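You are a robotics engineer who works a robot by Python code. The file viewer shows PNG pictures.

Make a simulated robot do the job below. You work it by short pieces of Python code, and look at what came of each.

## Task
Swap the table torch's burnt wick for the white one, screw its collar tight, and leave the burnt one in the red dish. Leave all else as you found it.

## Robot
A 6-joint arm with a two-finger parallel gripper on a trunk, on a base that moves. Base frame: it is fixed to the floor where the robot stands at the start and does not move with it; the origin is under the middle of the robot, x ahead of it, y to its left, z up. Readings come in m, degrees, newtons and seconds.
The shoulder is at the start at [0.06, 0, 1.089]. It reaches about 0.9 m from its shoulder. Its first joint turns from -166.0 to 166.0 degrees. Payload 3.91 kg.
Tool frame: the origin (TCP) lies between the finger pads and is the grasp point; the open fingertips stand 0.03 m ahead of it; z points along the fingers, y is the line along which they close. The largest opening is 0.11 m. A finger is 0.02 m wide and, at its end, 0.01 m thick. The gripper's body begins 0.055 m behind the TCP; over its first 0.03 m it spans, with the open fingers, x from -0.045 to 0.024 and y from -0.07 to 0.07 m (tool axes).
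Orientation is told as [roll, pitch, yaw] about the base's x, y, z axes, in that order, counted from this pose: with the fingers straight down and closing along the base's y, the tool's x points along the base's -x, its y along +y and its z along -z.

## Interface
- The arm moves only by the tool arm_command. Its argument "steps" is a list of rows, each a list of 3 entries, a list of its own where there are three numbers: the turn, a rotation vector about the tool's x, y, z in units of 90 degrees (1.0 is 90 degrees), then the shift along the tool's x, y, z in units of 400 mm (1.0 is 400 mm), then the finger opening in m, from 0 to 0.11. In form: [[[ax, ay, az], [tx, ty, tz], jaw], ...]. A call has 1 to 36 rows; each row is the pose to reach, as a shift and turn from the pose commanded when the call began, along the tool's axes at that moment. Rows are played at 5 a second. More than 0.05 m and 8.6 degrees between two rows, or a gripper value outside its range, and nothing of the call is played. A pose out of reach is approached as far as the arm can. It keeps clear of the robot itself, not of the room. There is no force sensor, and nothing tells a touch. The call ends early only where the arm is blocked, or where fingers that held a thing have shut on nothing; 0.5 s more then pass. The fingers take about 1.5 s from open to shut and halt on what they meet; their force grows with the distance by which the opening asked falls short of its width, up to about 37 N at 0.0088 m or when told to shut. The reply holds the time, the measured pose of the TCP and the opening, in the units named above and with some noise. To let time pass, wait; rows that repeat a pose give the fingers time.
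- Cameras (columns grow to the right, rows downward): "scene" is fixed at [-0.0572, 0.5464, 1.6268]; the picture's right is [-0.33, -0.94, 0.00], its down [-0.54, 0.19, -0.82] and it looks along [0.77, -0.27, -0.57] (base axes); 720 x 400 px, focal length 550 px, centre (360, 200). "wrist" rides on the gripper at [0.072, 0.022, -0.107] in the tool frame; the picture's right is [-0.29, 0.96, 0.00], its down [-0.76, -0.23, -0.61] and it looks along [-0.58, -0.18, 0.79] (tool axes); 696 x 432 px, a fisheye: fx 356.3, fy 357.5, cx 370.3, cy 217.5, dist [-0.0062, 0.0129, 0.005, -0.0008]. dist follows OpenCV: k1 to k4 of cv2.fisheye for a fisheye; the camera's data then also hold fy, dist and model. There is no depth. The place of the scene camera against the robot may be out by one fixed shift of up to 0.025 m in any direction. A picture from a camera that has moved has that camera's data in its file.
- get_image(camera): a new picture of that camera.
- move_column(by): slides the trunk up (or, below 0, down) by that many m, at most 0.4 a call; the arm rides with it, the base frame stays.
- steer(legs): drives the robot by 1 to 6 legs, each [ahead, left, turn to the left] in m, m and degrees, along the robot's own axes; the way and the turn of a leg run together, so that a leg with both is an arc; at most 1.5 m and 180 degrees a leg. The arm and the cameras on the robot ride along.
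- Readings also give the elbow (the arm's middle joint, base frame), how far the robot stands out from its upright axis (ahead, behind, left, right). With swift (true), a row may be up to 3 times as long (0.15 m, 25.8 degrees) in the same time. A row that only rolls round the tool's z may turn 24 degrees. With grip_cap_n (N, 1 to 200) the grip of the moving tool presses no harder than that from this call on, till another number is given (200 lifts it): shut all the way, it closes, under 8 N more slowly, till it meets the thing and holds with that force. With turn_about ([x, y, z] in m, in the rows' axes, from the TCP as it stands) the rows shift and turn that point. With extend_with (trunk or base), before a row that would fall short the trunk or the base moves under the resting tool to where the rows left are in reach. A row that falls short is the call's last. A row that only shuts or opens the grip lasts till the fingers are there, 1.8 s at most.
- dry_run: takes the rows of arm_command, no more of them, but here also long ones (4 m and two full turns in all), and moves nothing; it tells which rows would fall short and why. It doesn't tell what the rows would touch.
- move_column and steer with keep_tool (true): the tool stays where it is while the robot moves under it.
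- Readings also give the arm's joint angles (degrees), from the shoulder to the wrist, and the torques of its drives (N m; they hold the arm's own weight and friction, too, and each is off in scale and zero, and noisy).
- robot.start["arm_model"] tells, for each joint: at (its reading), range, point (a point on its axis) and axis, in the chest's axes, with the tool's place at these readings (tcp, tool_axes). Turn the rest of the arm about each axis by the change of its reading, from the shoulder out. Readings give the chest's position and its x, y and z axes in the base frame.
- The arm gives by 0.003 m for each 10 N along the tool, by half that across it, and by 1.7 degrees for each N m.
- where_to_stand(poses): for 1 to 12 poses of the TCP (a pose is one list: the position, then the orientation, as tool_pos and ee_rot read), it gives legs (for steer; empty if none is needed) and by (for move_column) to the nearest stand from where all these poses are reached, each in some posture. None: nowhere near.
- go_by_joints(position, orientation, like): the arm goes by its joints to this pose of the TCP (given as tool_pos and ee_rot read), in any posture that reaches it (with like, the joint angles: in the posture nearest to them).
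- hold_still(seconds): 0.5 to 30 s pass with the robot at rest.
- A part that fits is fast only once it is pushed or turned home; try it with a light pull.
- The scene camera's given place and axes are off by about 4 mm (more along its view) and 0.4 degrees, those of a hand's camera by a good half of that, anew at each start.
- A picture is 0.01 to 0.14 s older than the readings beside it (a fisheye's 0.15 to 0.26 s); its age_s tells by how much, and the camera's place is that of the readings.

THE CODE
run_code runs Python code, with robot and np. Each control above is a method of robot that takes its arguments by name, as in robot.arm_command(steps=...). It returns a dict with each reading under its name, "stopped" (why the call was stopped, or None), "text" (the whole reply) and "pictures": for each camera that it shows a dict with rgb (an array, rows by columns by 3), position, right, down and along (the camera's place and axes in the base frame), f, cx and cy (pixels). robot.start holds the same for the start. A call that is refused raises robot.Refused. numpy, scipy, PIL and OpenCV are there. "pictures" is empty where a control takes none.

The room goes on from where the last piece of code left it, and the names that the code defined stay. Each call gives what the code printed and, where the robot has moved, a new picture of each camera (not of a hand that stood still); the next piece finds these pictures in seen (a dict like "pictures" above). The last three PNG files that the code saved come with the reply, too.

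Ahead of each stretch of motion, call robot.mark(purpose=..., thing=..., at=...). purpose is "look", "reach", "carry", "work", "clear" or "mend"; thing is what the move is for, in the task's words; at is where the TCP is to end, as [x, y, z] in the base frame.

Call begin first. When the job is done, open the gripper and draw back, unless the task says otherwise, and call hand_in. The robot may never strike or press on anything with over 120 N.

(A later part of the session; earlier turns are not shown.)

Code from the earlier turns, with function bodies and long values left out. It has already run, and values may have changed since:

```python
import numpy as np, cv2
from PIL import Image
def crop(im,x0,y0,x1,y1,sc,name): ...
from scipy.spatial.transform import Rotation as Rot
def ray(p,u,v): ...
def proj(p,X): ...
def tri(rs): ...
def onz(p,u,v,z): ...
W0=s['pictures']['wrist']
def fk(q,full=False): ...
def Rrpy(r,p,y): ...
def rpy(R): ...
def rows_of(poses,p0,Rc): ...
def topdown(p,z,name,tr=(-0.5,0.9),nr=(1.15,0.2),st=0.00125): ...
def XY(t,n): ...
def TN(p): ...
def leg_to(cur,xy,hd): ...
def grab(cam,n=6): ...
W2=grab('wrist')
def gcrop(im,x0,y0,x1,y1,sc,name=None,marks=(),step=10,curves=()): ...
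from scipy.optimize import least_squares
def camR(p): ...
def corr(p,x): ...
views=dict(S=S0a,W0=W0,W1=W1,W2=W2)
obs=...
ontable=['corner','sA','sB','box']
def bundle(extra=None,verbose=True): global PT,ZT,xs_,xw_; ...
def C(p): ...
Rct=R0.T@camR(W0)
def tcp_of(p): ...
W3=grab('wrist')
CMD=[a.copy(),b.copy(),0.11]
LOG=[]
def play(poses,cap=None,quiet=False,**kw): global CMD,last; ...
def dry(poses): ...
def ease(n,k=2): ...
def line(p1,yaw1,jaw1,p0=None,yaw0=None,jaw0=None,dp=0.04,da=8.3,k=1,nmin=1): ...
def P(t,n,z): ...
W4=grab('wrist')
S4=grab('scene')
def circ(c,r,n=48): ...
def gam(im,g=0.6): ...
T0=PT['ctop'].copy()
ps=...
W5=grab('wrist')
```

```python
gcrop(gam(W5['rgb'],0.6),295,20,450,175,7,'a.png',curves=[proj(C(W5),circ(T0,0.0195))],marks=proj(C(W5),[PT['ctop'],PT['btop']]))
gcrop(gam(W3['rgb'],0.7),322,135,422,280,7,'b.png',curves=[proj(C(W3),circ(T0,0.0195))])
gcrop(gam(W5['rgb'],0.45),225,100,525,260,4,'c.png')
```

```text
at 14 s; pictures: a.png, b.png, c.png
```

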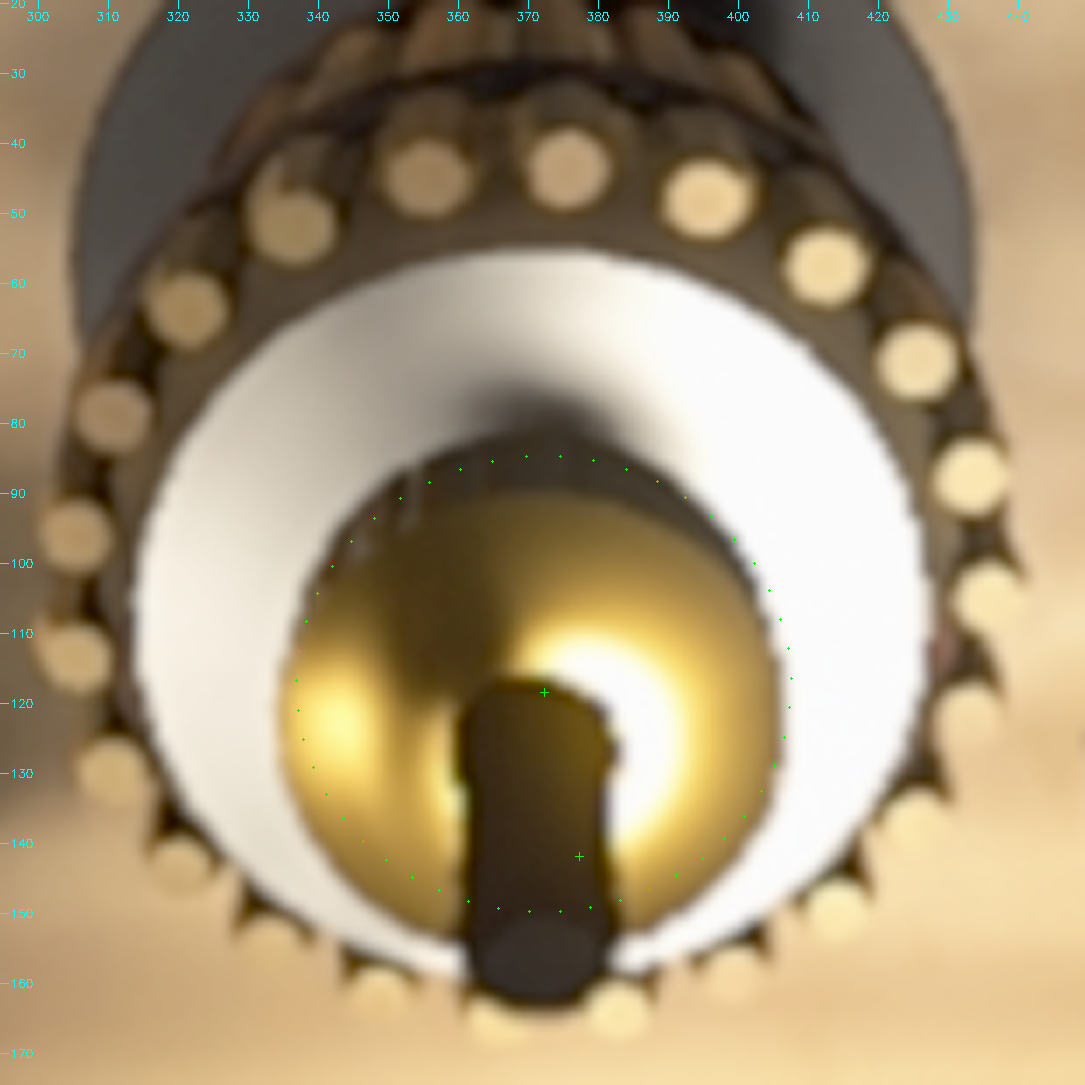

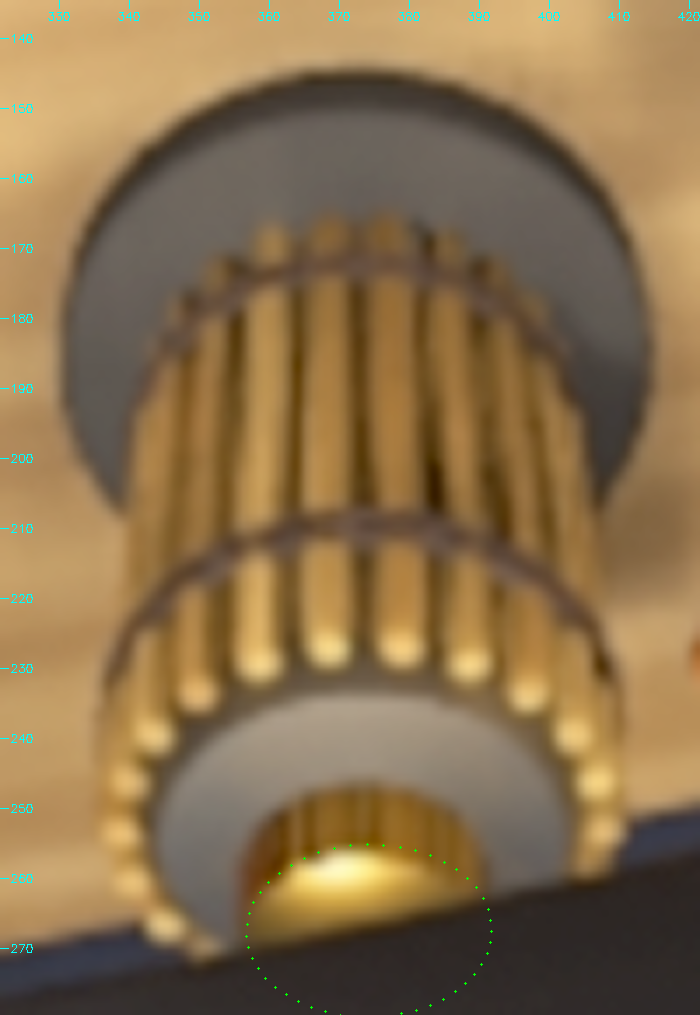

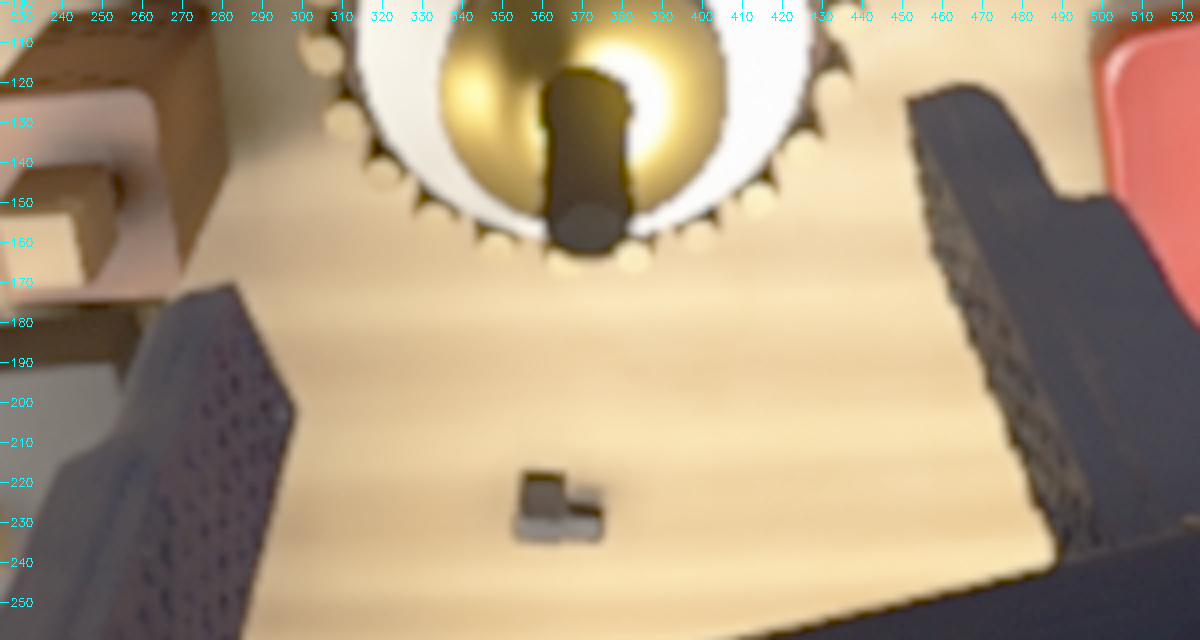

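```python
from scipy.ndimage import map_coordinates, gaussian_filter1d
def edges(p,c,r,w=3,n=90,mask=None,g=0.6,thr=4):
    cam=C(p);X=circ(c,r,n);uv=proj(cam,X);tg=np.roll(uv,-1,0)-np.roll(uv,1,0);nn=np.c_[tg[:,1],-tg[:,0]];nn/=np.linalg.norm(nn,axis=1)[:,None]
    im=255*(p['rgb']/255.)**g;ss=np.arange(-w-1,w+1.01,0.1);out=[]
    d=cam['position'][:2]-np.array(c)[:2];d/=np.linalg.norm(d)
    for x,u,m in zip(X,uv,nn):
        cs=np.dot((x-c)[:2]/r,d)
        if mask and not mask(cs,u): continue
        q=u+ss[:,None]*m
        if q.min()<1 or q[:,0].max()>im.shape[1]-2 or q[:,1].max()>im.shape[0]-2: continue
        pr=np.stack([map_coordinates(im[...,k],[q[:,1],q[:,0]],order=1) for k in range(3)],1)
        gr=np.linalg.norm(gaussian_filter1d(pr,6,axis=0,order=1,mode='nearest'),axis=1)*10
        i=np.argmax(gr[10:-10])+10
        if 10<i<len(ss)-11 and gr[i]>thr: out.append(q[i])
    return np.array(out)
def rays(p,uv):
    uv=np.atleast_2d(uv)
    if p.get('model')=='fisheye':
        xd=(uv[:,0]-p['cx'])/p['f'];yd=(uv[:,1]-p['cy'])/p['fy'];td=np.hypot(xd,yd);k=p['dist'];t=td
        for i in range(8): t=td/(1+k[0]*t**2+k[1]*t**4+k[2]*t**6+k[3]*t**8)
        d=np.c_[np.sin(t)*xd/td,np.sin(t)*yd/td,np.cos(t)]
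    else: d=np.c_[(uv[:,0]-p['cx'])/p['f'],(uv[:,1]-p['cy'])/p['f'],np.ones(len(uv))]
    d=d@np.array([p['right'],p['down'],p['along']]);return d/np.linalg.norm(d,axis=1)[:,None]
def cres(cam,uv,c,r):
    d=rays(cam,uv);L=(c[2]-cam['position'][2])/d[:,2];X=cam['position']+d*L[:,None]
    return (np.linalg.norm((X-c)[:,:2],axis=1)-r)/L*cam['f']
cv5=lambda a:np.array(a)/7+np.array([295,20])-0.43
cv4=lambda a:np.array(a)/7+np.array([345,15])-0.43
cv3=lambda a:np.array(a)/7+np.array([322,135])-0.43
views['W5']=W5;views['W3']=W3
obs['ctop']['W5']=tuple(cv5((531,722)));obs['btop']['W5']=tuple(cv5((543,963)))
bam=dict(W5=cv5([(567,170),(707,200),(826,267),(917,362),(971,477),(988,600),(970,717),(917,822),(837,908),(733,975),(618,1013),(380,992),(270,942),(180,866),(112,770),(75,658),(75,537),(112,416),(187,310),(295,229),(428,179)]),
 W4=cv4([(474,442),(582,440),(683,468),(768,520),(740,1010),(477,1085),(385,1066),(305,1022),(238,963),(190,884),(170,791),(178,697),(215,607),(285,531),(373,472)]),
 W3=cv3([(328,652),(402,652),(470,667),(528,697),(574,738),(597,785),(605,833),(258,668),(198,697),(155,740),(128,784),(120,833),(133,882),(165,928)]))
bundle(verbose=False);print(PT['ctop'],PT['btop'])
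def bres(x,cv):
    o=[]
    a=x[4]+np.arange(22)*2*np.pi/22;X=np.c_[x[0]+x[3]*np.cos(a),x[1]+x[3]*np.sin(a),np.full(22,x[2])]
    idx={}
    for k,uv in bam.items():
        pr=proj(cv[k],X);i=np.argmin(np.linalg.norm(uv[:,None]-pr[None],axis=2),1);o.append((pr[i]-uv).ravel());idx[k]=i
    bres.idx=idx
    return np.concatenate(o)
cv={k:C(v) for k,v in views.items()}
best=min([least_squares(bres,[*PT['ctop'][:2],z,0.041,a0],args=(cv,),x_scale=0.01) for a0 in np.linspace(0,.28,6) for z in (1.02,1.028)],key=lambda r:r.cost)
print(best.x,np.sqrt(np.mean(best.fun**2)));BAM=best.x.copy()
ax=BAM[:2]
o=[]
for nm,k,box in (('a','W5',(295,20,450,175,7)),('b','W4',(345,15,485,180,7)),('c','S',(110,232,180,300,14))):
    gcrop(gam(views[k]['rgb']),*box,nm+'.png',curves=[proj(cv[k],circ([*ax,z],r)) for z,r in ((PT['ctop'][2],0.0193),(PT['ctop'][2]-0.02,0.0193),(1.027,0.0345))])
```

```text
[0.69   0.6329 1.0508] [0.6899 0.6321 1.0894]
[0.6902 0.6327 1.0269 0.0399 0.1782] 0.6709698932915922
at 14 s; pictures: a.png, b.png, c.png
```

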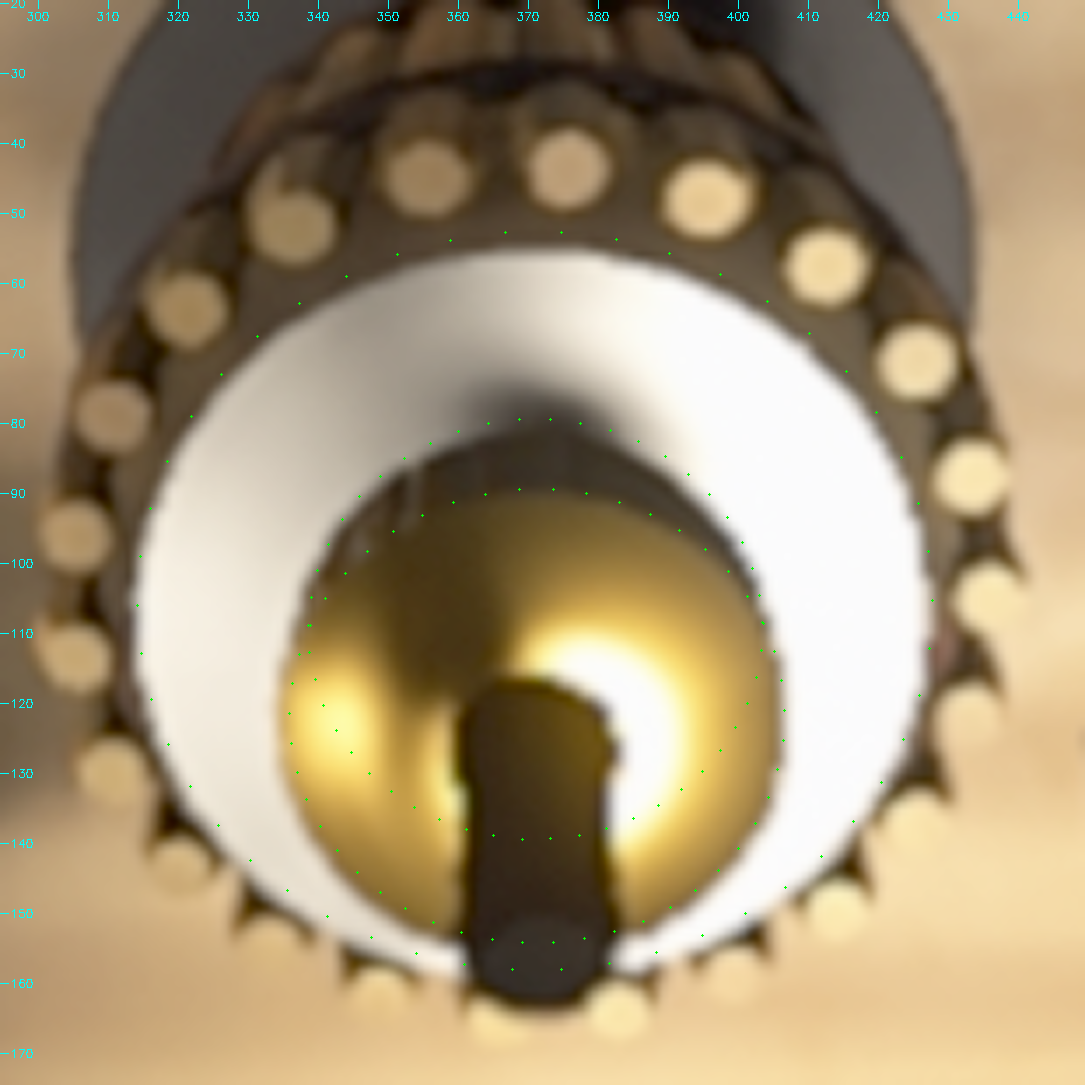

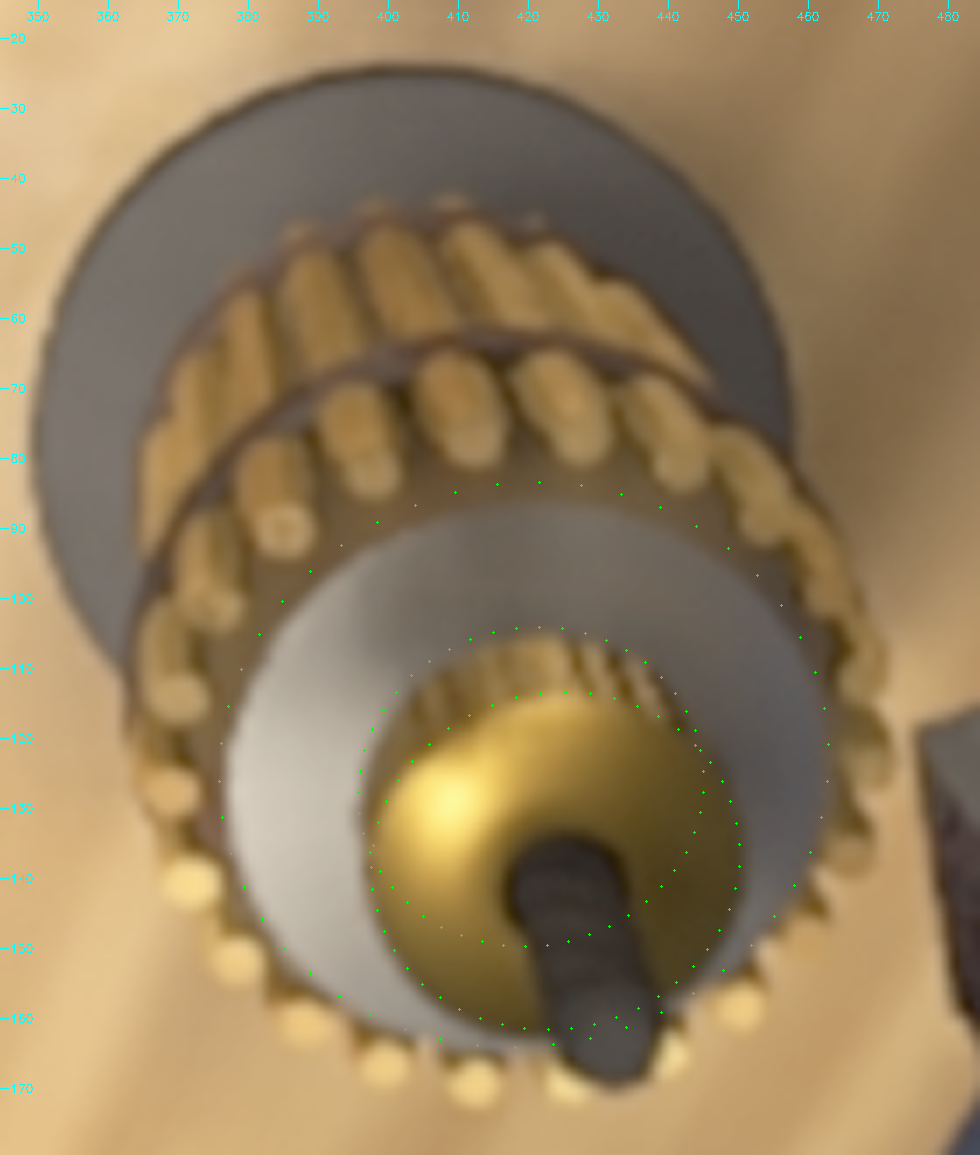

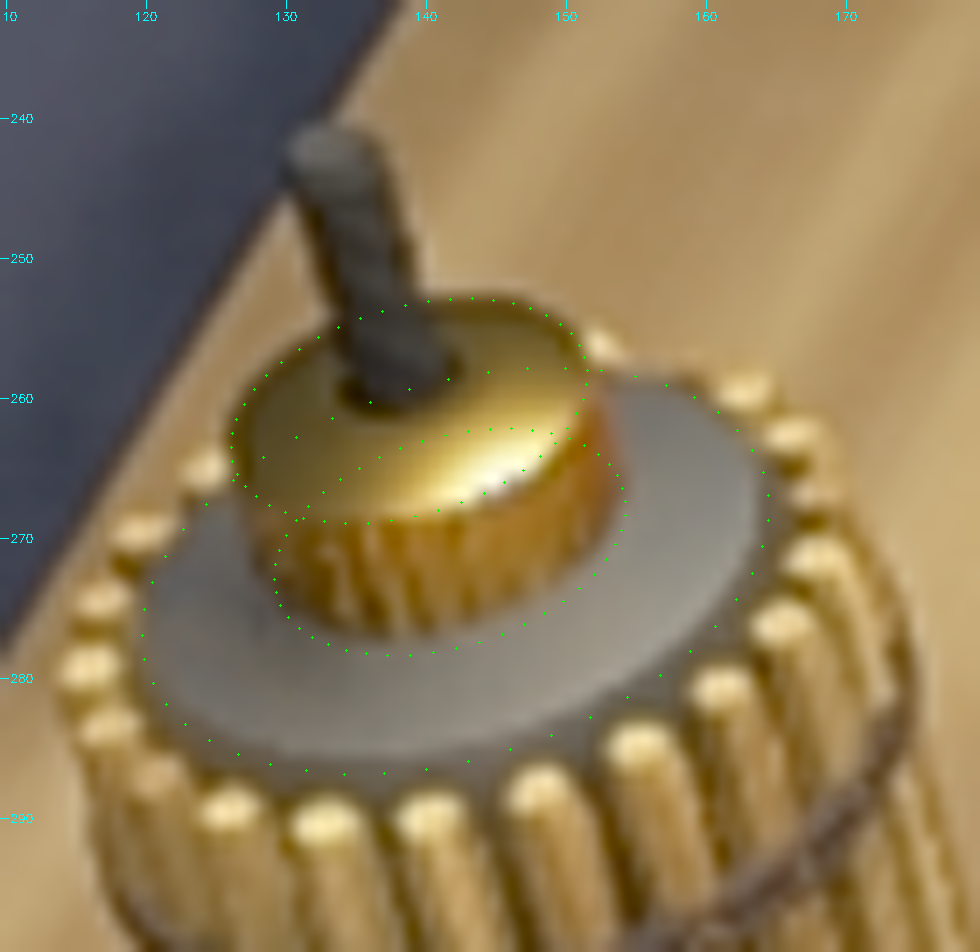

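```python
def tool2cam(p,Xt):
    a,R=tcp_of(p);return proj(C(p),a+np.atleast_2d(Xt)@R.T)
def tips(j): return [[sx*0.01,sy*j/2,0.03] for sx in (1,-1) for sy in (1,-1)]
A=[]
for w,j in ((W3,0.11),(W4,0.095),(W5,0.075)):
    m=tool2cam(w,tips(j));print(m)
    A.append(np.hstack([gcrop(gam(w['rgb'],.5),230,160,310,220,6,marks=m),gcrop(gam(w['rgb'],.5),440,100,520,160,6,marks=m)]))
Image.fromarray(np.vstack(A)).save('a.png')
bundle()
```

```text
[[491.3075 111.5197]
 [251.7775 176.5507]
 [496.657  152.3584]
 [269.9714 210.0287]]
[[474.5318 115.269 ]
 [265.6825 172.0861]
 [480.9181 156.0388]
 [283.4371 206.3215]]
[[451.7632 120.5497]
 [285.087  166.0019]
 [459.5754 161.1069]
 [302.1283 201.2354]]
scene [ 0.0199 -0.0104  0.0061] [-0.1574  0.1919  0.3558] [0.0039 0.0048 0.0022]
wrist [-0.0015  0.0006  0.0006] [ 0.0502  0.2255 -0.0017] [0.0003 0.0016 0.002 ] [0.1053 0.0633 0.0342]
zt 0.8603074179264915 0.0026363353921488824 rms 0.6244735644794225
tube [0.7265 0.2796 0.9596] [0.5658 0.5347] [0.0006 0.0005 0.0026] {'S': [0.0, 0.2], 'W0': [-0.0, 0.0], 'W2': [-0.1, 0.1], 'W4': [-0.0, -0.1]}
corner [0.821  0.0897 0.8601] [0.7253 0.3949] [0.0012 0.001  0.0027] {'S': [-0.1, -0.6], 'W1': [0.1, 0.4], 'W2': [0.2, -0.5]}
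flower [0.5077 0.3612 0.8678] [0.3324 0.527 ] [0.0005 0.0005 0.0026] {'S': [0.0, -0.4], 'W0': [0.0, 0.3], 'W1': [0.2, -0.6], 'W2': [0.1, 0.1]}
sA [0.697  0.3024 0.8602] [0.5298 0.5446] [0.0005 0.0005 0.0026] {'S': [-0.2, 0.3], 'W0': [0.1, 0.0], 'W2': [0.0, -0.1], 'W4': [-0.2, 0.3]}
sB [0.6952 0.2141 0.8604] [0.5617 0.4622] [0.0008 0.0007 0.0027] {'S': [0.3, 0.0], 'W1': [0.2, -0.3], 'W2': [-0.1, 0.3]}
sC [0.7559 0.3015 0.8693] [0.5846 0.5661] [0.0008 0.0006 0.0028] {'S': [0.1, -0.1], 'W2': [-0.1, 0.1], 'W4': [0.1, -0.1]}
wtop [0.7256 0.2355 1.0016] [0.5817 0.4936] [0.0007 0.0006 0.0026] {'S': [-0.0, 0.1], 'W2': [-0.0, 0.0], 'W4': [-0.0, 0.0]}
washer [0.7256 0.2356 0.9607] [0.5817 0.4936] [0.0007 0.0006 0.0027] {'S': [0.1, 0.8], 'W2': [-0.1, 0.2], 'W4': [-0.2, 0.1]}
pink [0.3967 0.4335 0.8713] [0.2022 0.5518] [0.0005 0.0006 0.0029] {'W1': [0.2, 0.1], 'W2': [-0.2, -0.2]}
box [0.4633 0.4654 0.8605] [0.2517 0.6065] [0.0005 0.0006 0.0027] {'W1': [0.3, -0.2], 'W2': [-0.3, 0.1]}
boxt [0.4631 0.4641 0.8937] [0.2521 0.6053] [0.0005 0.0007 0.0029] {'W1': [-0.3, -0.2], 'W2': [0.2, 0.2]}
ctop [0.69   0.6329 1.0508] [0.3977 0.8476] [0.0002 0.0002 0.0026] {'S': [-0.1, 0.4], 'W4': [0.4, -0.1], 'W5': [0.3, 0.2]}
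btop [0.6899 0.6321 1.0894] [0.3979 0.8469] [0.0002 0.0002 0.0026] {'S': [-0.0, -0.9], 'W4': [-0.4, 0.0], 'W5': [-0.2, -0.2]}
at 14 s; pictures: a.png
```

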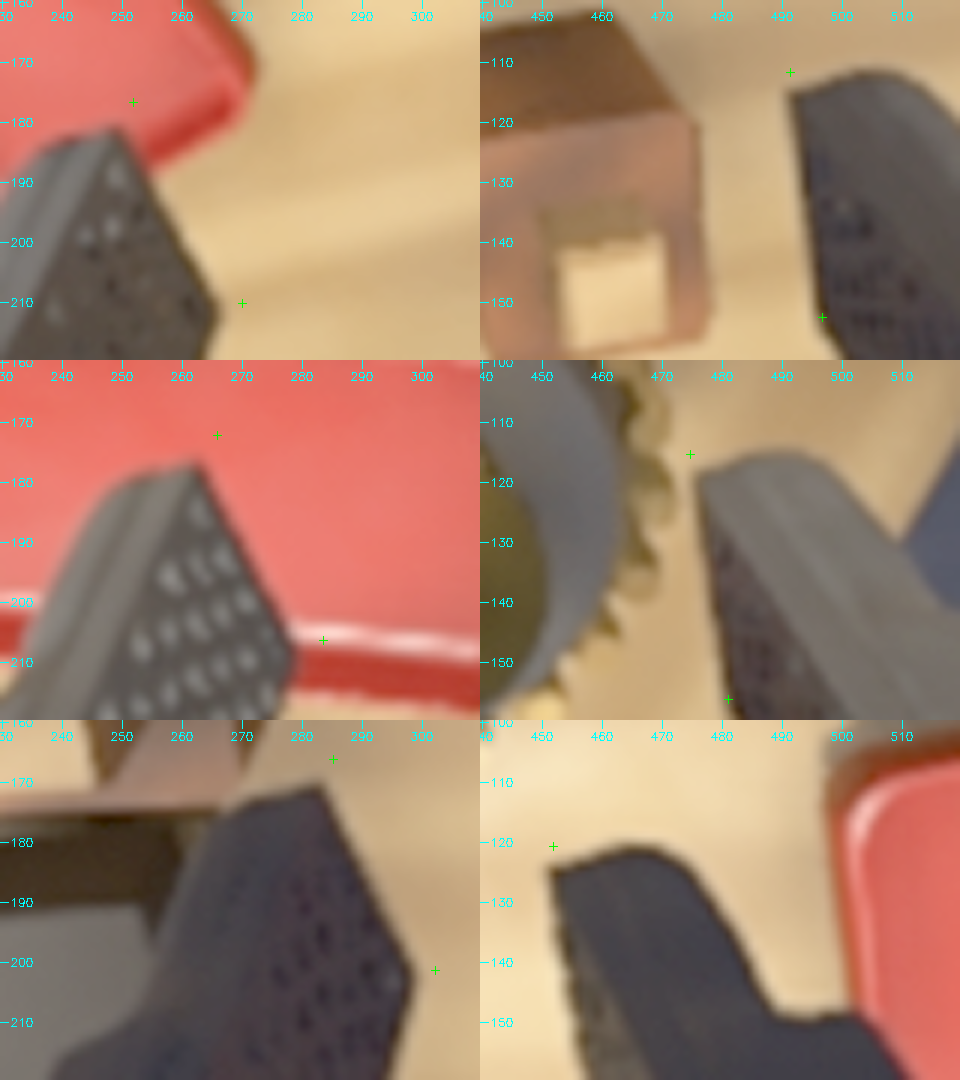

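```python
pct=np.array([0.0718,0.0217,-0.107])
AX=np.array([0.6902,0.6327])
robot.mark(purpose="reach",thing="collar",at=[0.690,0.633,1.064])
ps=line([CMD[0][0],CMD[0][1]+0.0002,1.0635],-100,0.052,dp=0.02)
play(ps)
W6=grab('wrist');S6=grab('scene')
def show_collar(w,z=1.051,name='a.png',box=(280,50,470,220),sc=6,ax=None):
    ax=AX if ax is None else ax
    a=BAM[4]+np.arange(22)*2*np.pi/22;X=np.c_[BAM[0]+BAM[3]*np.cos(a),BAM[1]+BAM[3]*np.sin(a),np.full(22,BAM[2])]
    return gcrop(gam(w['rgb']),*box,sc,name,curves=[proj(C(w),circ([*ax,z],0.0193))],marks=proj(C(w),X))
show_collar(W6);show_collar(S6,name='b.png',box=(100,215,190,300),sc=10);
```

```text
t 15.5 stopped None tcp [0.6914 0.6322 1.0627] err mm [-0.2 -1.4 -0.8] rpy [  0.12  -0.09 -99.86] roterr [-0.11 -0.1   0.14] jaw 0.0521
  read [0.6919, 0.633, 1.0635] q [7.7, 56.7, 0.0, 44.5, -0.1, 78.8, 160.1] tau [-0.13, -20.31, -0.28, -6.39, 0.01, -0.09, 0.15] trunk [-0.579, 0.011]
at 15 s; pictures: scene, wrist, a.png, b.png
```

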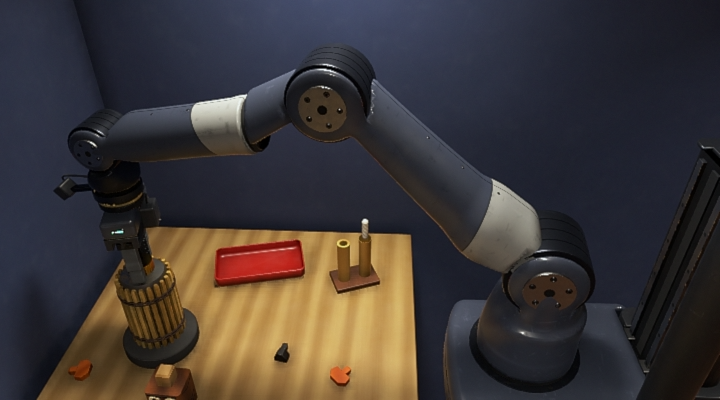

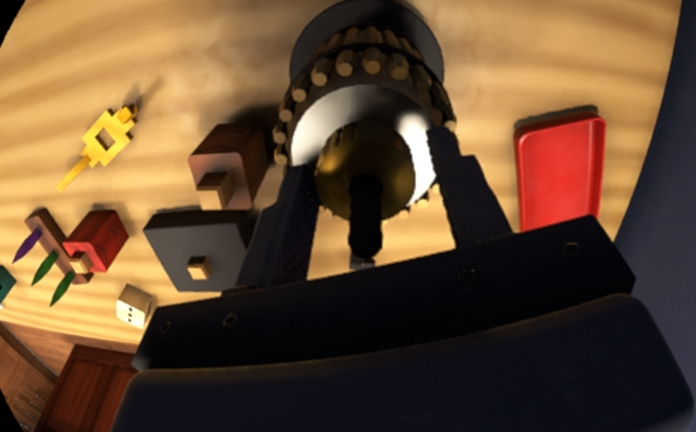

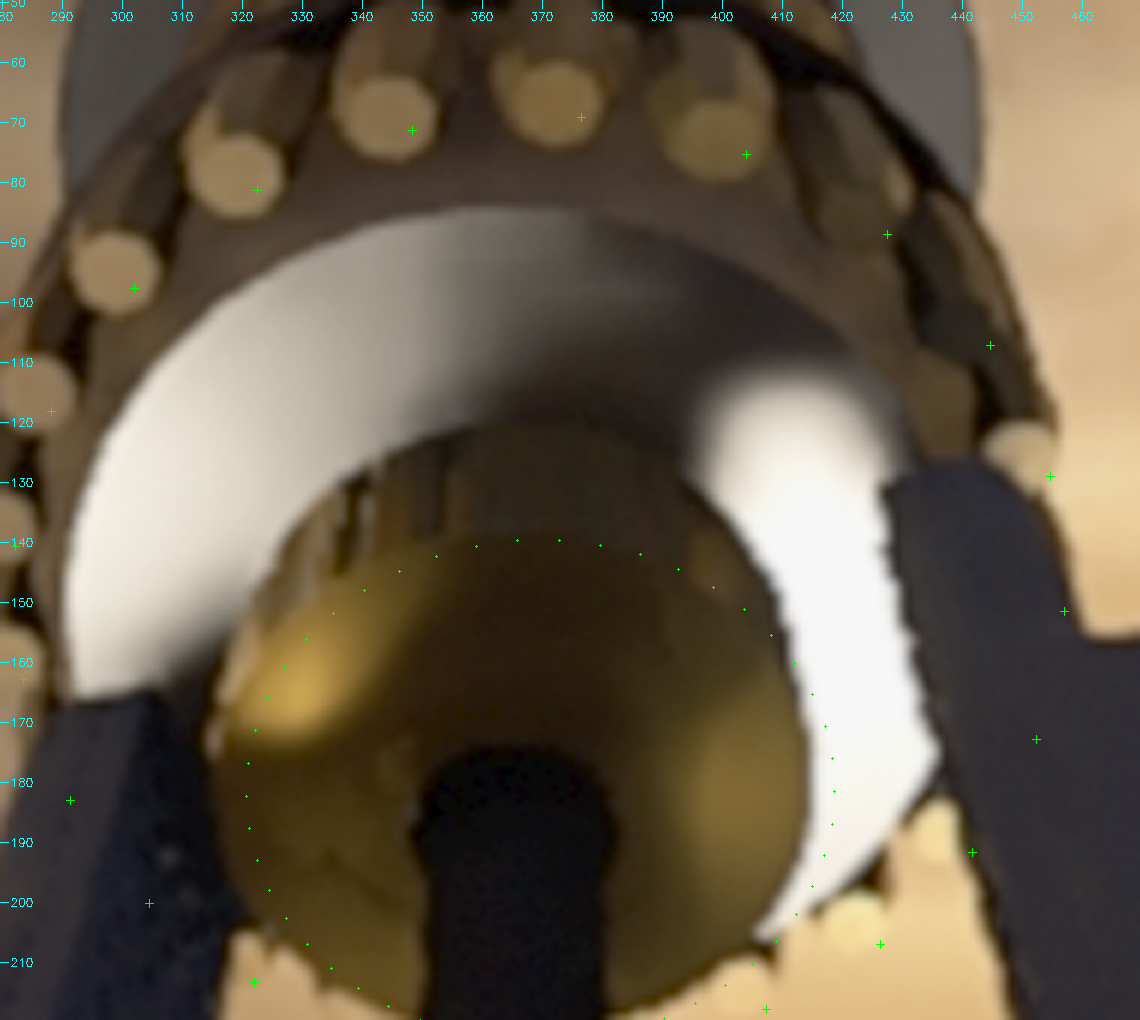

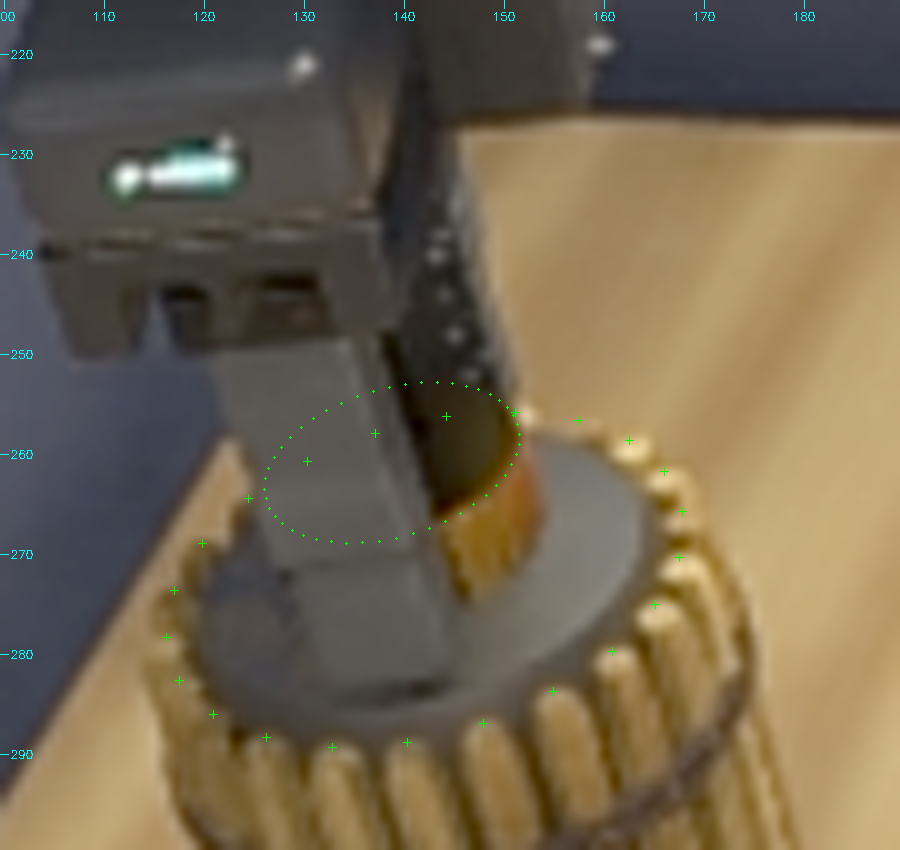

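```python
A=[]
for w,bx in ((W5,(160,90,300,270)),(W6,(135,115,275,295))):
    A.append(gcrop(gam(w['rgb'],.55),*bx,5,marks=proj(C(w),[PT['boxt']])))
Image.fromarray(np.hstack(A)).save('a.png')
A=[]
for w,bx in ((W3,(420,10,560,170)),(W2,(440,85,580,245))):
    A.append(gcrop(gam(w['rgb'],.7),*bx,5,marks=proj(C(w),[PT['boxt']])))
Image.fromarray(np.hstack(A)).save('b.png')
gcrop(gam(W6['rgb'],0.42),265,110,465,300,6,'c.png',marks=tool2cam(W6,tips(0.052)));
```

```text
at 15 s; pictures: a.png, b.png, c.png
```

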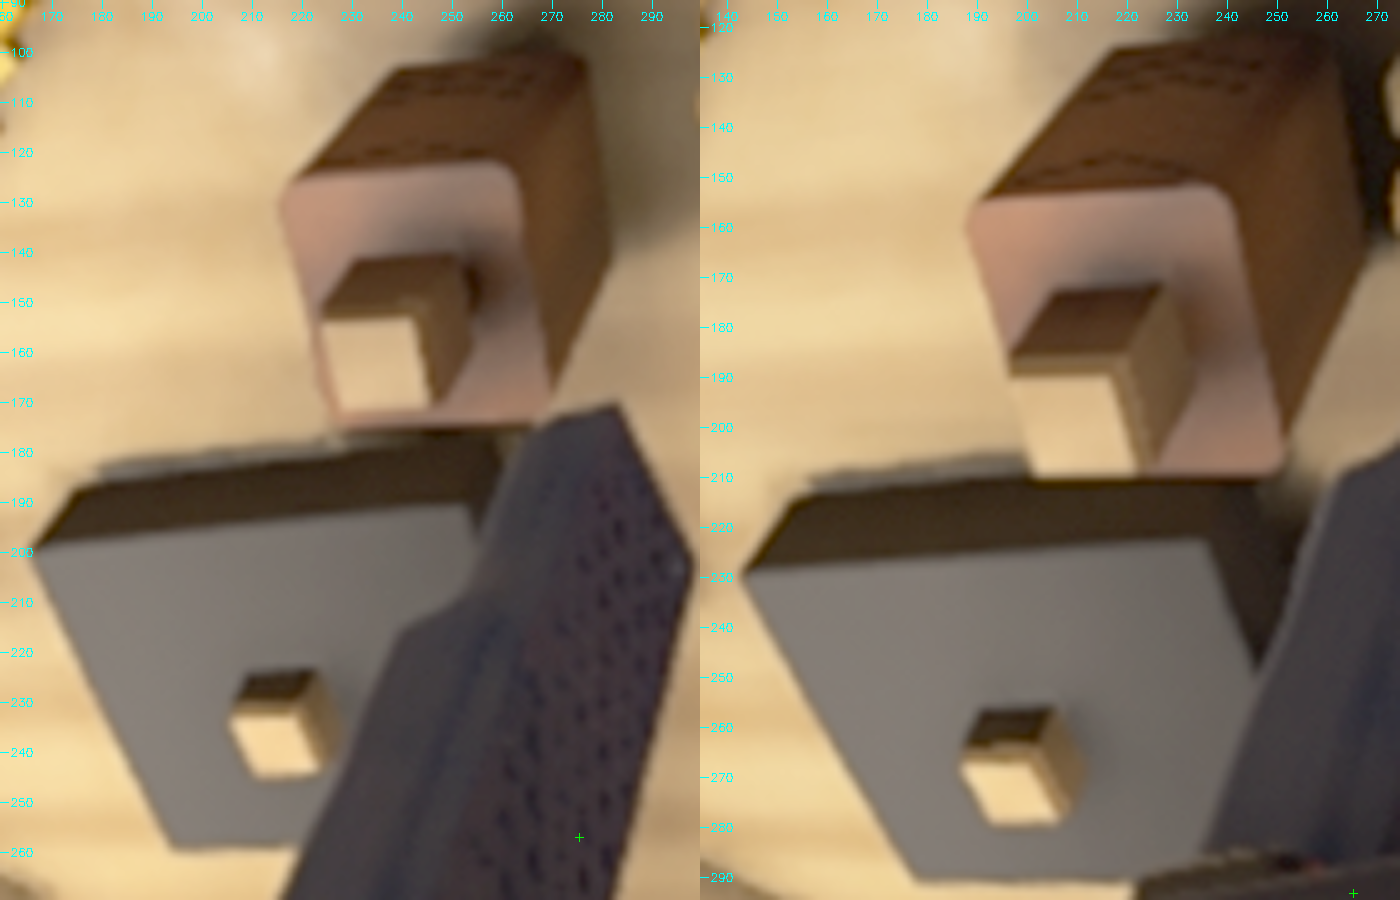

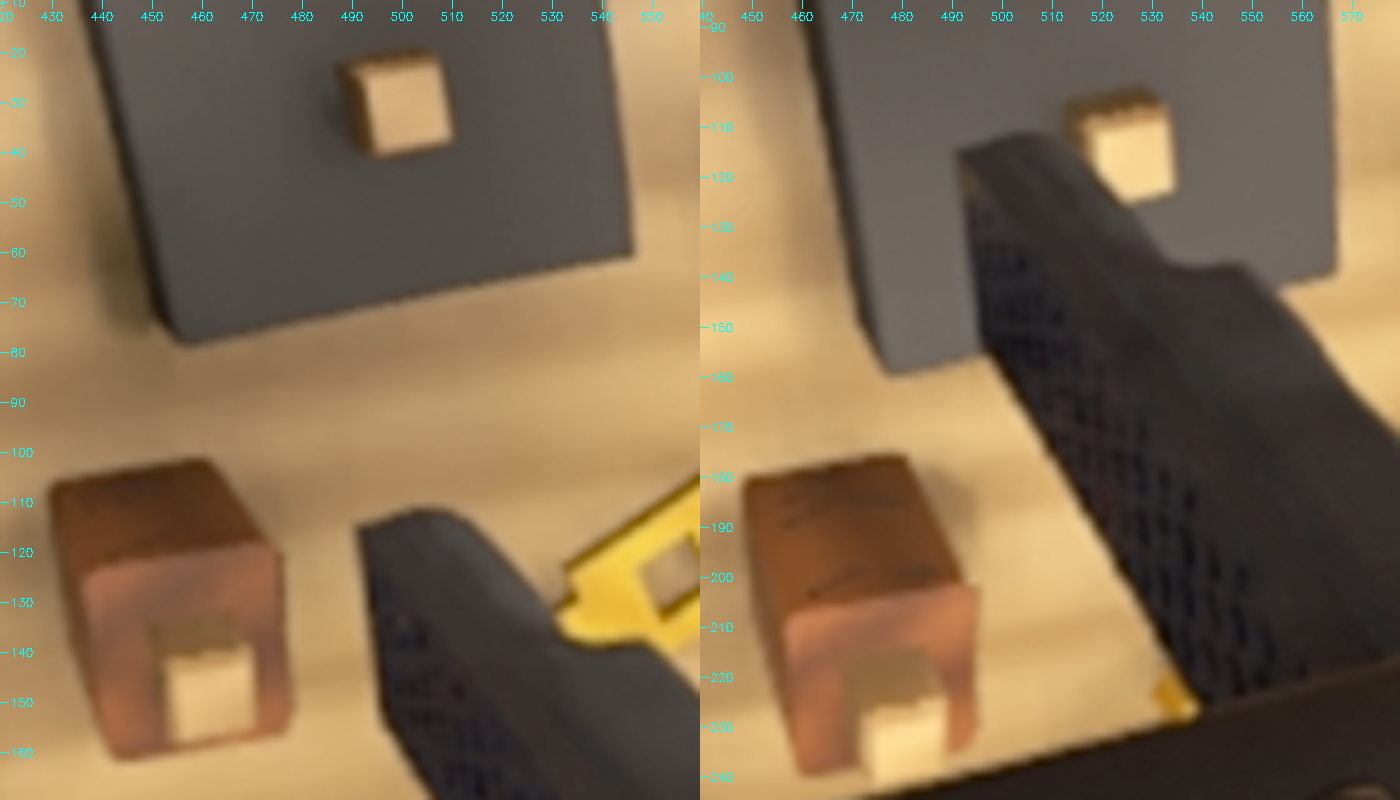

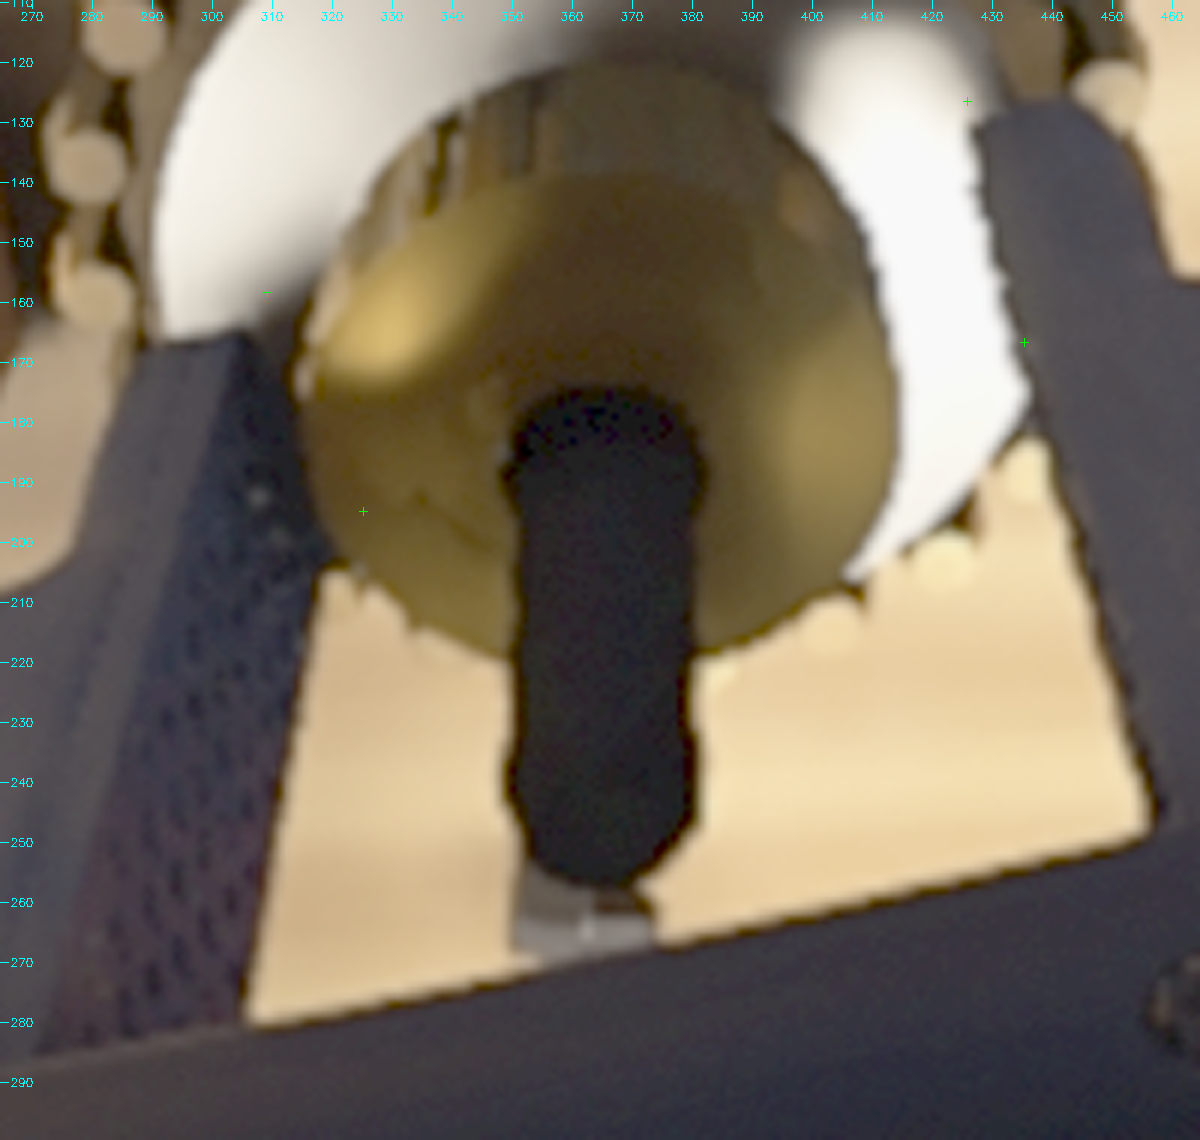

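```python
views['W6']=W6
obs['knobT']=dict(W5=(234.9,162.0),W6=(209.3,199.9),W3=(461.7,149.2),W2=(480.4,233.2))
obs['knobB']=dict(W5=(215.0,238.3),W6=(197.3,273.0),W3=(501.0,31.0),W2=(525.8,116.9))
obs['box2']=dict(W5=(165.6,199.8),W6=(143.0,229.3),W3=(546.5,60.5),W2=(567.0,139.0))
obs['box3']=dict(W5=(253.3,190.0),W6=(236.5,221.8),W3=(456.5,79.0),W2=(477.6,160.3))
obs['ctop']['W6']=(365.3,181.5)
del obs['ctop']
cv6=lambda a:np.array(a)/6+np.array([280,50])-0.42
bam['W6']=cv6([(558,103),(393,117),(236,175),(116,271),(35,395),(718,140),(1022,457)])
fing=[(0.11,1,-1,(249.3,180.3)),(0.11,-1,-1,(266.7,212)),(0.11,1,1,(490.7,114.7)),(0.11,-1,1,(496,153.3)),
 (0.0955,1,-1,(263,176)),(0.0955,-1,-1,(279.7,208)),(0.0955,1,1,(475.2,118.8)),
 (0.0745,1,-1,(283.2,170)),(0.0745,-1,-1,(298.7,202.3)),(0.0745,1,1,(450.8,124.2)),
 (0.052,1,-1,(305,164.3)),(0.052,1,1,(425.7,130))]
def vcorr(p,d):
    a,_=tcp_of(p);Rd=Rot.from_rotvec(d[3:]).as_matrix();q=dict(p)
    q['position']=a+d[:3]+Rd@(np.array(p['position'])-a)
    q['right'],q['down'],q['along']=(Rd@camR(p)).T;return q
TC=dict(W0);TC['position']=pct.copy();TC['right'],TC['down'],TC['along']=Rct.T   # camera in tool frame
def bundle2(verbose=True):
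    global xs_,xw_,PT,ZT,BAM,DV,FG
    names=list(obs);wk=[k for k in views if k[0]=='W'];n0=20;n1=n0+6*len(wk)
    x0=np.r_[xs_,xw_,ZT,BAM,0.0095,0.029,np.zeros(6*len(wk)),np.concatenate([tri([ray(C(views[k]),*uv) for k,uv in obs[n].items()])[0] for n in names])]
    def cams(x):
        cv={k:corr(v,x[:6]) for k,v in views.items() if k[0]=='S'}
        for i,k in enumerate(wk): cv[k]=corr(vcorr(views[k],x[n0+6*i:n0+6*i+6]),x[6:12])
        return cv
    def res(x):
        cv=cams(x)
        o=[x[:3]/0.015,x[3:6]/np.radians(0.4),x[6:9]/0.0025,x[9:12]/np.radians(0.25),[(x[18]-0.01)/0.001,(x[19]-0.03)/0.001]]
        o.append((x[n0:n1].reshape(-1,6)/np.r_[[0.0007]*3,[np.radians(0.1)]*3]).ravel())
        for i,n in enumerate(names):
            X=x[n1+3*i:n1+3+3*i]
            for k,uv in obs[n].items(): o.append((proj(cv[k],X)[0]-uv)/0.35)
            if n in ontable: o.append([(X[2]-x[12])/0.0005])
        o.append(bres(x[13:18],cv)/0.6)
        tc=corr(TC,x[6:12])
        o.append((proj(tc,[[sx*x[18],sy*j/2,x[19]] for j,sx,sy,uv in fing])-[f[3] for f in fing]).ravel()/0.7)
        return np.concatenate(o)
    r=least_squares(res,x0,loss='soft_l1',f_scale=2,x_scale=0.01);x=r.x
    sd=np.sqrt(np.diag(np.linalg.inv(r.jac.T@r.jac)));cv=cams(x)
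    xs_,xw_,ZT,BAM,FG=x[:6],x[6:12],x[12],x[13:18],x[18:20];PT={n:x[n1+3*i:n1+3+3*i] for i,n in enumerate(names)}
    DV={k:x[n0+6*i:n0+6*i+6] for i,k in enumerate(wk)}
    if verbose:
        print('scene',xs_[:3],np.degrees(xs_[3:]),sd[:3]);print('wrist',xw_[:3],np.degrees(xw_[3:]),sd[6:9],np.degrees(sd[9:12]));print('zt',ZT,sd[12],'rms',np.sqrt(np.mean(r.fun**2)),'BAM',BAM,'FG',FG, r.fun[-24:].round(1))
        for k in wk: print(k,(DV[k][:3]*1000).round(1),np.degrees(DV[k][3:]).round(2))
        for i,n in enumerate(names):
            print(n,PT[n],TN(PT[n])[:2],{k:(proj(cv[k],PT[n])[0]-uv).round(1).tolist() for k,uv in obs[n].items()})
bundle2()
for k in ('W4','W5','W6'):
    a,b=tcp_of(vcorr(views[k],DV[k]));print(k,a,rpy(b))
print([l[0] for l in LOG])
```

```text
scene [ 0.0191 -0.0048  0.0086] [0.046  0.205  0.4907] [0.0036 0.0041 0.0021]
wrist [-0.0003 -0.001   0.002 ] [-0.0279  0.2003 -0.0205] [0.0002 0.0007 0.0008] [0.1121 0.0726 0.0692]
zt 0.858781037100959 0.001474772193266639 rms 0.6136199971814802 BAM [0.6907 0.6332 1.0229 0.0401 0.1751] FG [0.0093 0.0297] [-0.   0.3 -0.2 -0.4  0.7  0.5  0.3  0.1 -0.3  0.3 -0.1  0.1 -0.6 -0.1
  0.  -0.3  1.   0.6 -0.4  0.2  1.9 -2.1 -2.1  1. ]
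W0 [0.1 0.2 0.1] [ 0.03 -0.01  0.  ]
W1 [-0.2  0.2  0. ] [ 0.   -0.01  0.03]
W2 [0.7 0.2 0.4] [ 0.06 -0.05 -0.07]
W4 [-0.2 -0.8 -0.2] [-0.02  0.03  0.05]
W5 [-0.2  1.  -1. ] [ 0.   -0.05 -0.05]
W3 [-0.8 -0.6  0. ] [-0.07  0.04  0.12]
W6 [ 0.8 -0.2  0.5] [-0.02  0.05 -0.03]
tube [0.7262 0.2804 0.9584] [0.5652 0.5354] {'S': [-0.0, 0.0], 'W0': [-0.0, -0.0], 'W2': [-0.1, 0.0], 'W4': [-0.0, -0.0]}
corner [0.821  0.0907 0.8586] [0.7249 0.3958] {'S': [-0.2, -0.5], 'W1': [-0.1, 0.4], 'W2': [0.2, -0.5]}
flower [0.5079 0.3624 0.8657] [0.3321 0.5283] {'S': [-0.0, -0.2], 'W0': [0.0, 0.1], 'W1': [-0.0, -0.3], 'W2': [0.1, 0.1]}
sA [0.697  0.3033 0.8589] [0.5295 0.5454] {'S': [-0.2, 0.3], 'W0': [0.1, -0.0], 'W2': [-0.0, -0.2], 'W4': [0.0, 0.3]}
sB [0.6951 0.2152 0.8589] [0.5612 0.4632] {'S': [0.3, 0.1], 'W1': [0.0, -0.2], 'W2': [-0.0, 0.3]}
sC [0.7554 0.3024 0.8687] [0.5838 0.5668] {'S': [0.1, -0.1], 'W2': [-0.0, 0.0], 'W4': [0.1, -0.1]}
wtop [0.7253 0.2362 1.0001] [0.5812 0.4942] {'S': [-0.0, -0.0], 'W2': [0.0, -0.0], 'W4': [0.0, -0.0]}
washer [0.7253 0.2364 0.9594] [0.5811 0.4943] {'S': [0.1, 0.7], 'W2': [-0.1, 0.2], 'W4': [-0.1, 0.1]}
pink [0.3966 0.4354 0.8678] [0.2015 0.5534] {'W1': [0.3, 0.2], 'W2': [-0.2, -0.2]}
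box [0.4632 0.4667 0.8587] [0.2511 0.6077] {'W1': [0.1, 0.1], 'W2': [-0.0, -0.1]}
boxt [0.4633 0.466  0.8903] [0.2515 0.6071] {'W1': [-0.3, -0.2], 'W2': [0.2, 0.2]}
btop [0.6906 0.6326 1.0856] [0.3984 0.8475] {'S': [-0.0, -0.2], 'W4': [-0.6, 0.4], 'W5': [-0.5, -0.2]}
knobT [0.5449 0.6222 0.9495] [0.2676 0.7826] {'W5': [0.3, 0.3], 'W6': [0.5, -0.3], 'W3': [0.8, -0.1], 'W2': [0.6, 0.4]}
knobB [0.4244 0.5394 0.9101] [0.1876 0.6602] {'W5': [0.1, 0.0], 'W6': [0.0, -0.1], 'W3': [-0.0, -0.1], 'W2': [0.1, 0.1]}
box2 [0.3851 0.6123 0.8906] [0.1235 0.7127] {'W5': [-0.1, -0.2], 'W6': [-0.1, 0.2], 'W3': [0.1, -0.1], 'W2': [-0.2, 0.0]}
box3 [0.5033 0.5656 0.8904] [0.2506 0.7145] {'W5': [-0.6, -0.3], 'W6': [-0.6, 0.2], 'W3': [-0.8, 0.0], 'W2': [-0.7, -0.2]}
W4 [0.6564 0.5943 1.1781] [ 0.1122  0.1396 15.3949]
W5 [0.6903 0.6339 1.1246] [  0.1243  -0.2622 -99.8714]
W6 [0.6922 0.632  1.0632] [  0.0764  -0.1227 -99.8894]
[array([0.6573, 0.5948, 1.18  ]), array([0.6916, 0.6334, 1.125 ]), array([0.6916, 0.6336, 1.0635])]
at 15 s; pictures: none, as the robot has not moved
```

```python
def V(k): return vcorr(views[k],DV[k]) if k in DV else views[k]
def fitcirc(vs,c,r,masks=None,w=3,it=2,fixxy=False,fixr=False,fixz=False,pr=True):
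    x=np.r_[c,r].astype(float);x00=x.copy();free=np.array([not fixxy]*2+[not fixz,not fixr])
    for _ in range(it):
        E=[edges(v,x[:3],x[3],w=w,mask=None if masks is None else masks[i]) for i,v in enumerate(vs)]
        def f(y):
            z=x.copy();z[free]=y
            return np.concatenate([cres(C(v),e,z[:3],z[3]) for v,e in zip(vs,E) if len(e)])
        rr=least_squares(f,x[free],loss='cauchy',f_scale=0.5,x_scale=0.01);x[free]=rr.x;w=max(2,w*0.7)
    if pr: print('circle',x,'n',len(rr.fun),'med',np.median(abs(rr.fun)).round(2))
    return x,E
vs=[V(k) for k in ('W4','W5','W6','S','W3')]
xs1,E1=fitcirc(vs,[*BAM[:2],1.026],0.034)
xc,E=fitcirc(vs[:4],[*BAM[:2],1.047],0.0194)
xb,Eb=fitcirc(vs,[*xc[:2],1.029],xc[3],masks=[lambda cs,u:cs>0.5]*5,fixxy=True,fixr=True)
gcrop(gam(W6['rgb'],0.5),275,70,455,240,6,'a.png',curves=[proj(C(vs[2]),circ(x[:3],x[3],90)) for x in (xs1,xc,xb)]);
gcrop(gam(W5['rgb'],0.6),295,20,450,175,7,'b.png',curves=[proj(C(vs[1]),circ(x[:3],x[3],90)) for x in (xs1,xc,xb)]);
```

```text
circle [0.6906 0.633  1.0268 0.034 ] n 346 med 0.31
circle [0.6905 0.6332 1.0489 0.0198] n 319 med 0.28
circle [0.6905 0.6332 1.032  0.0198] n 143 med 0.3
at 15 s; pictures: a.png, b.png
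```

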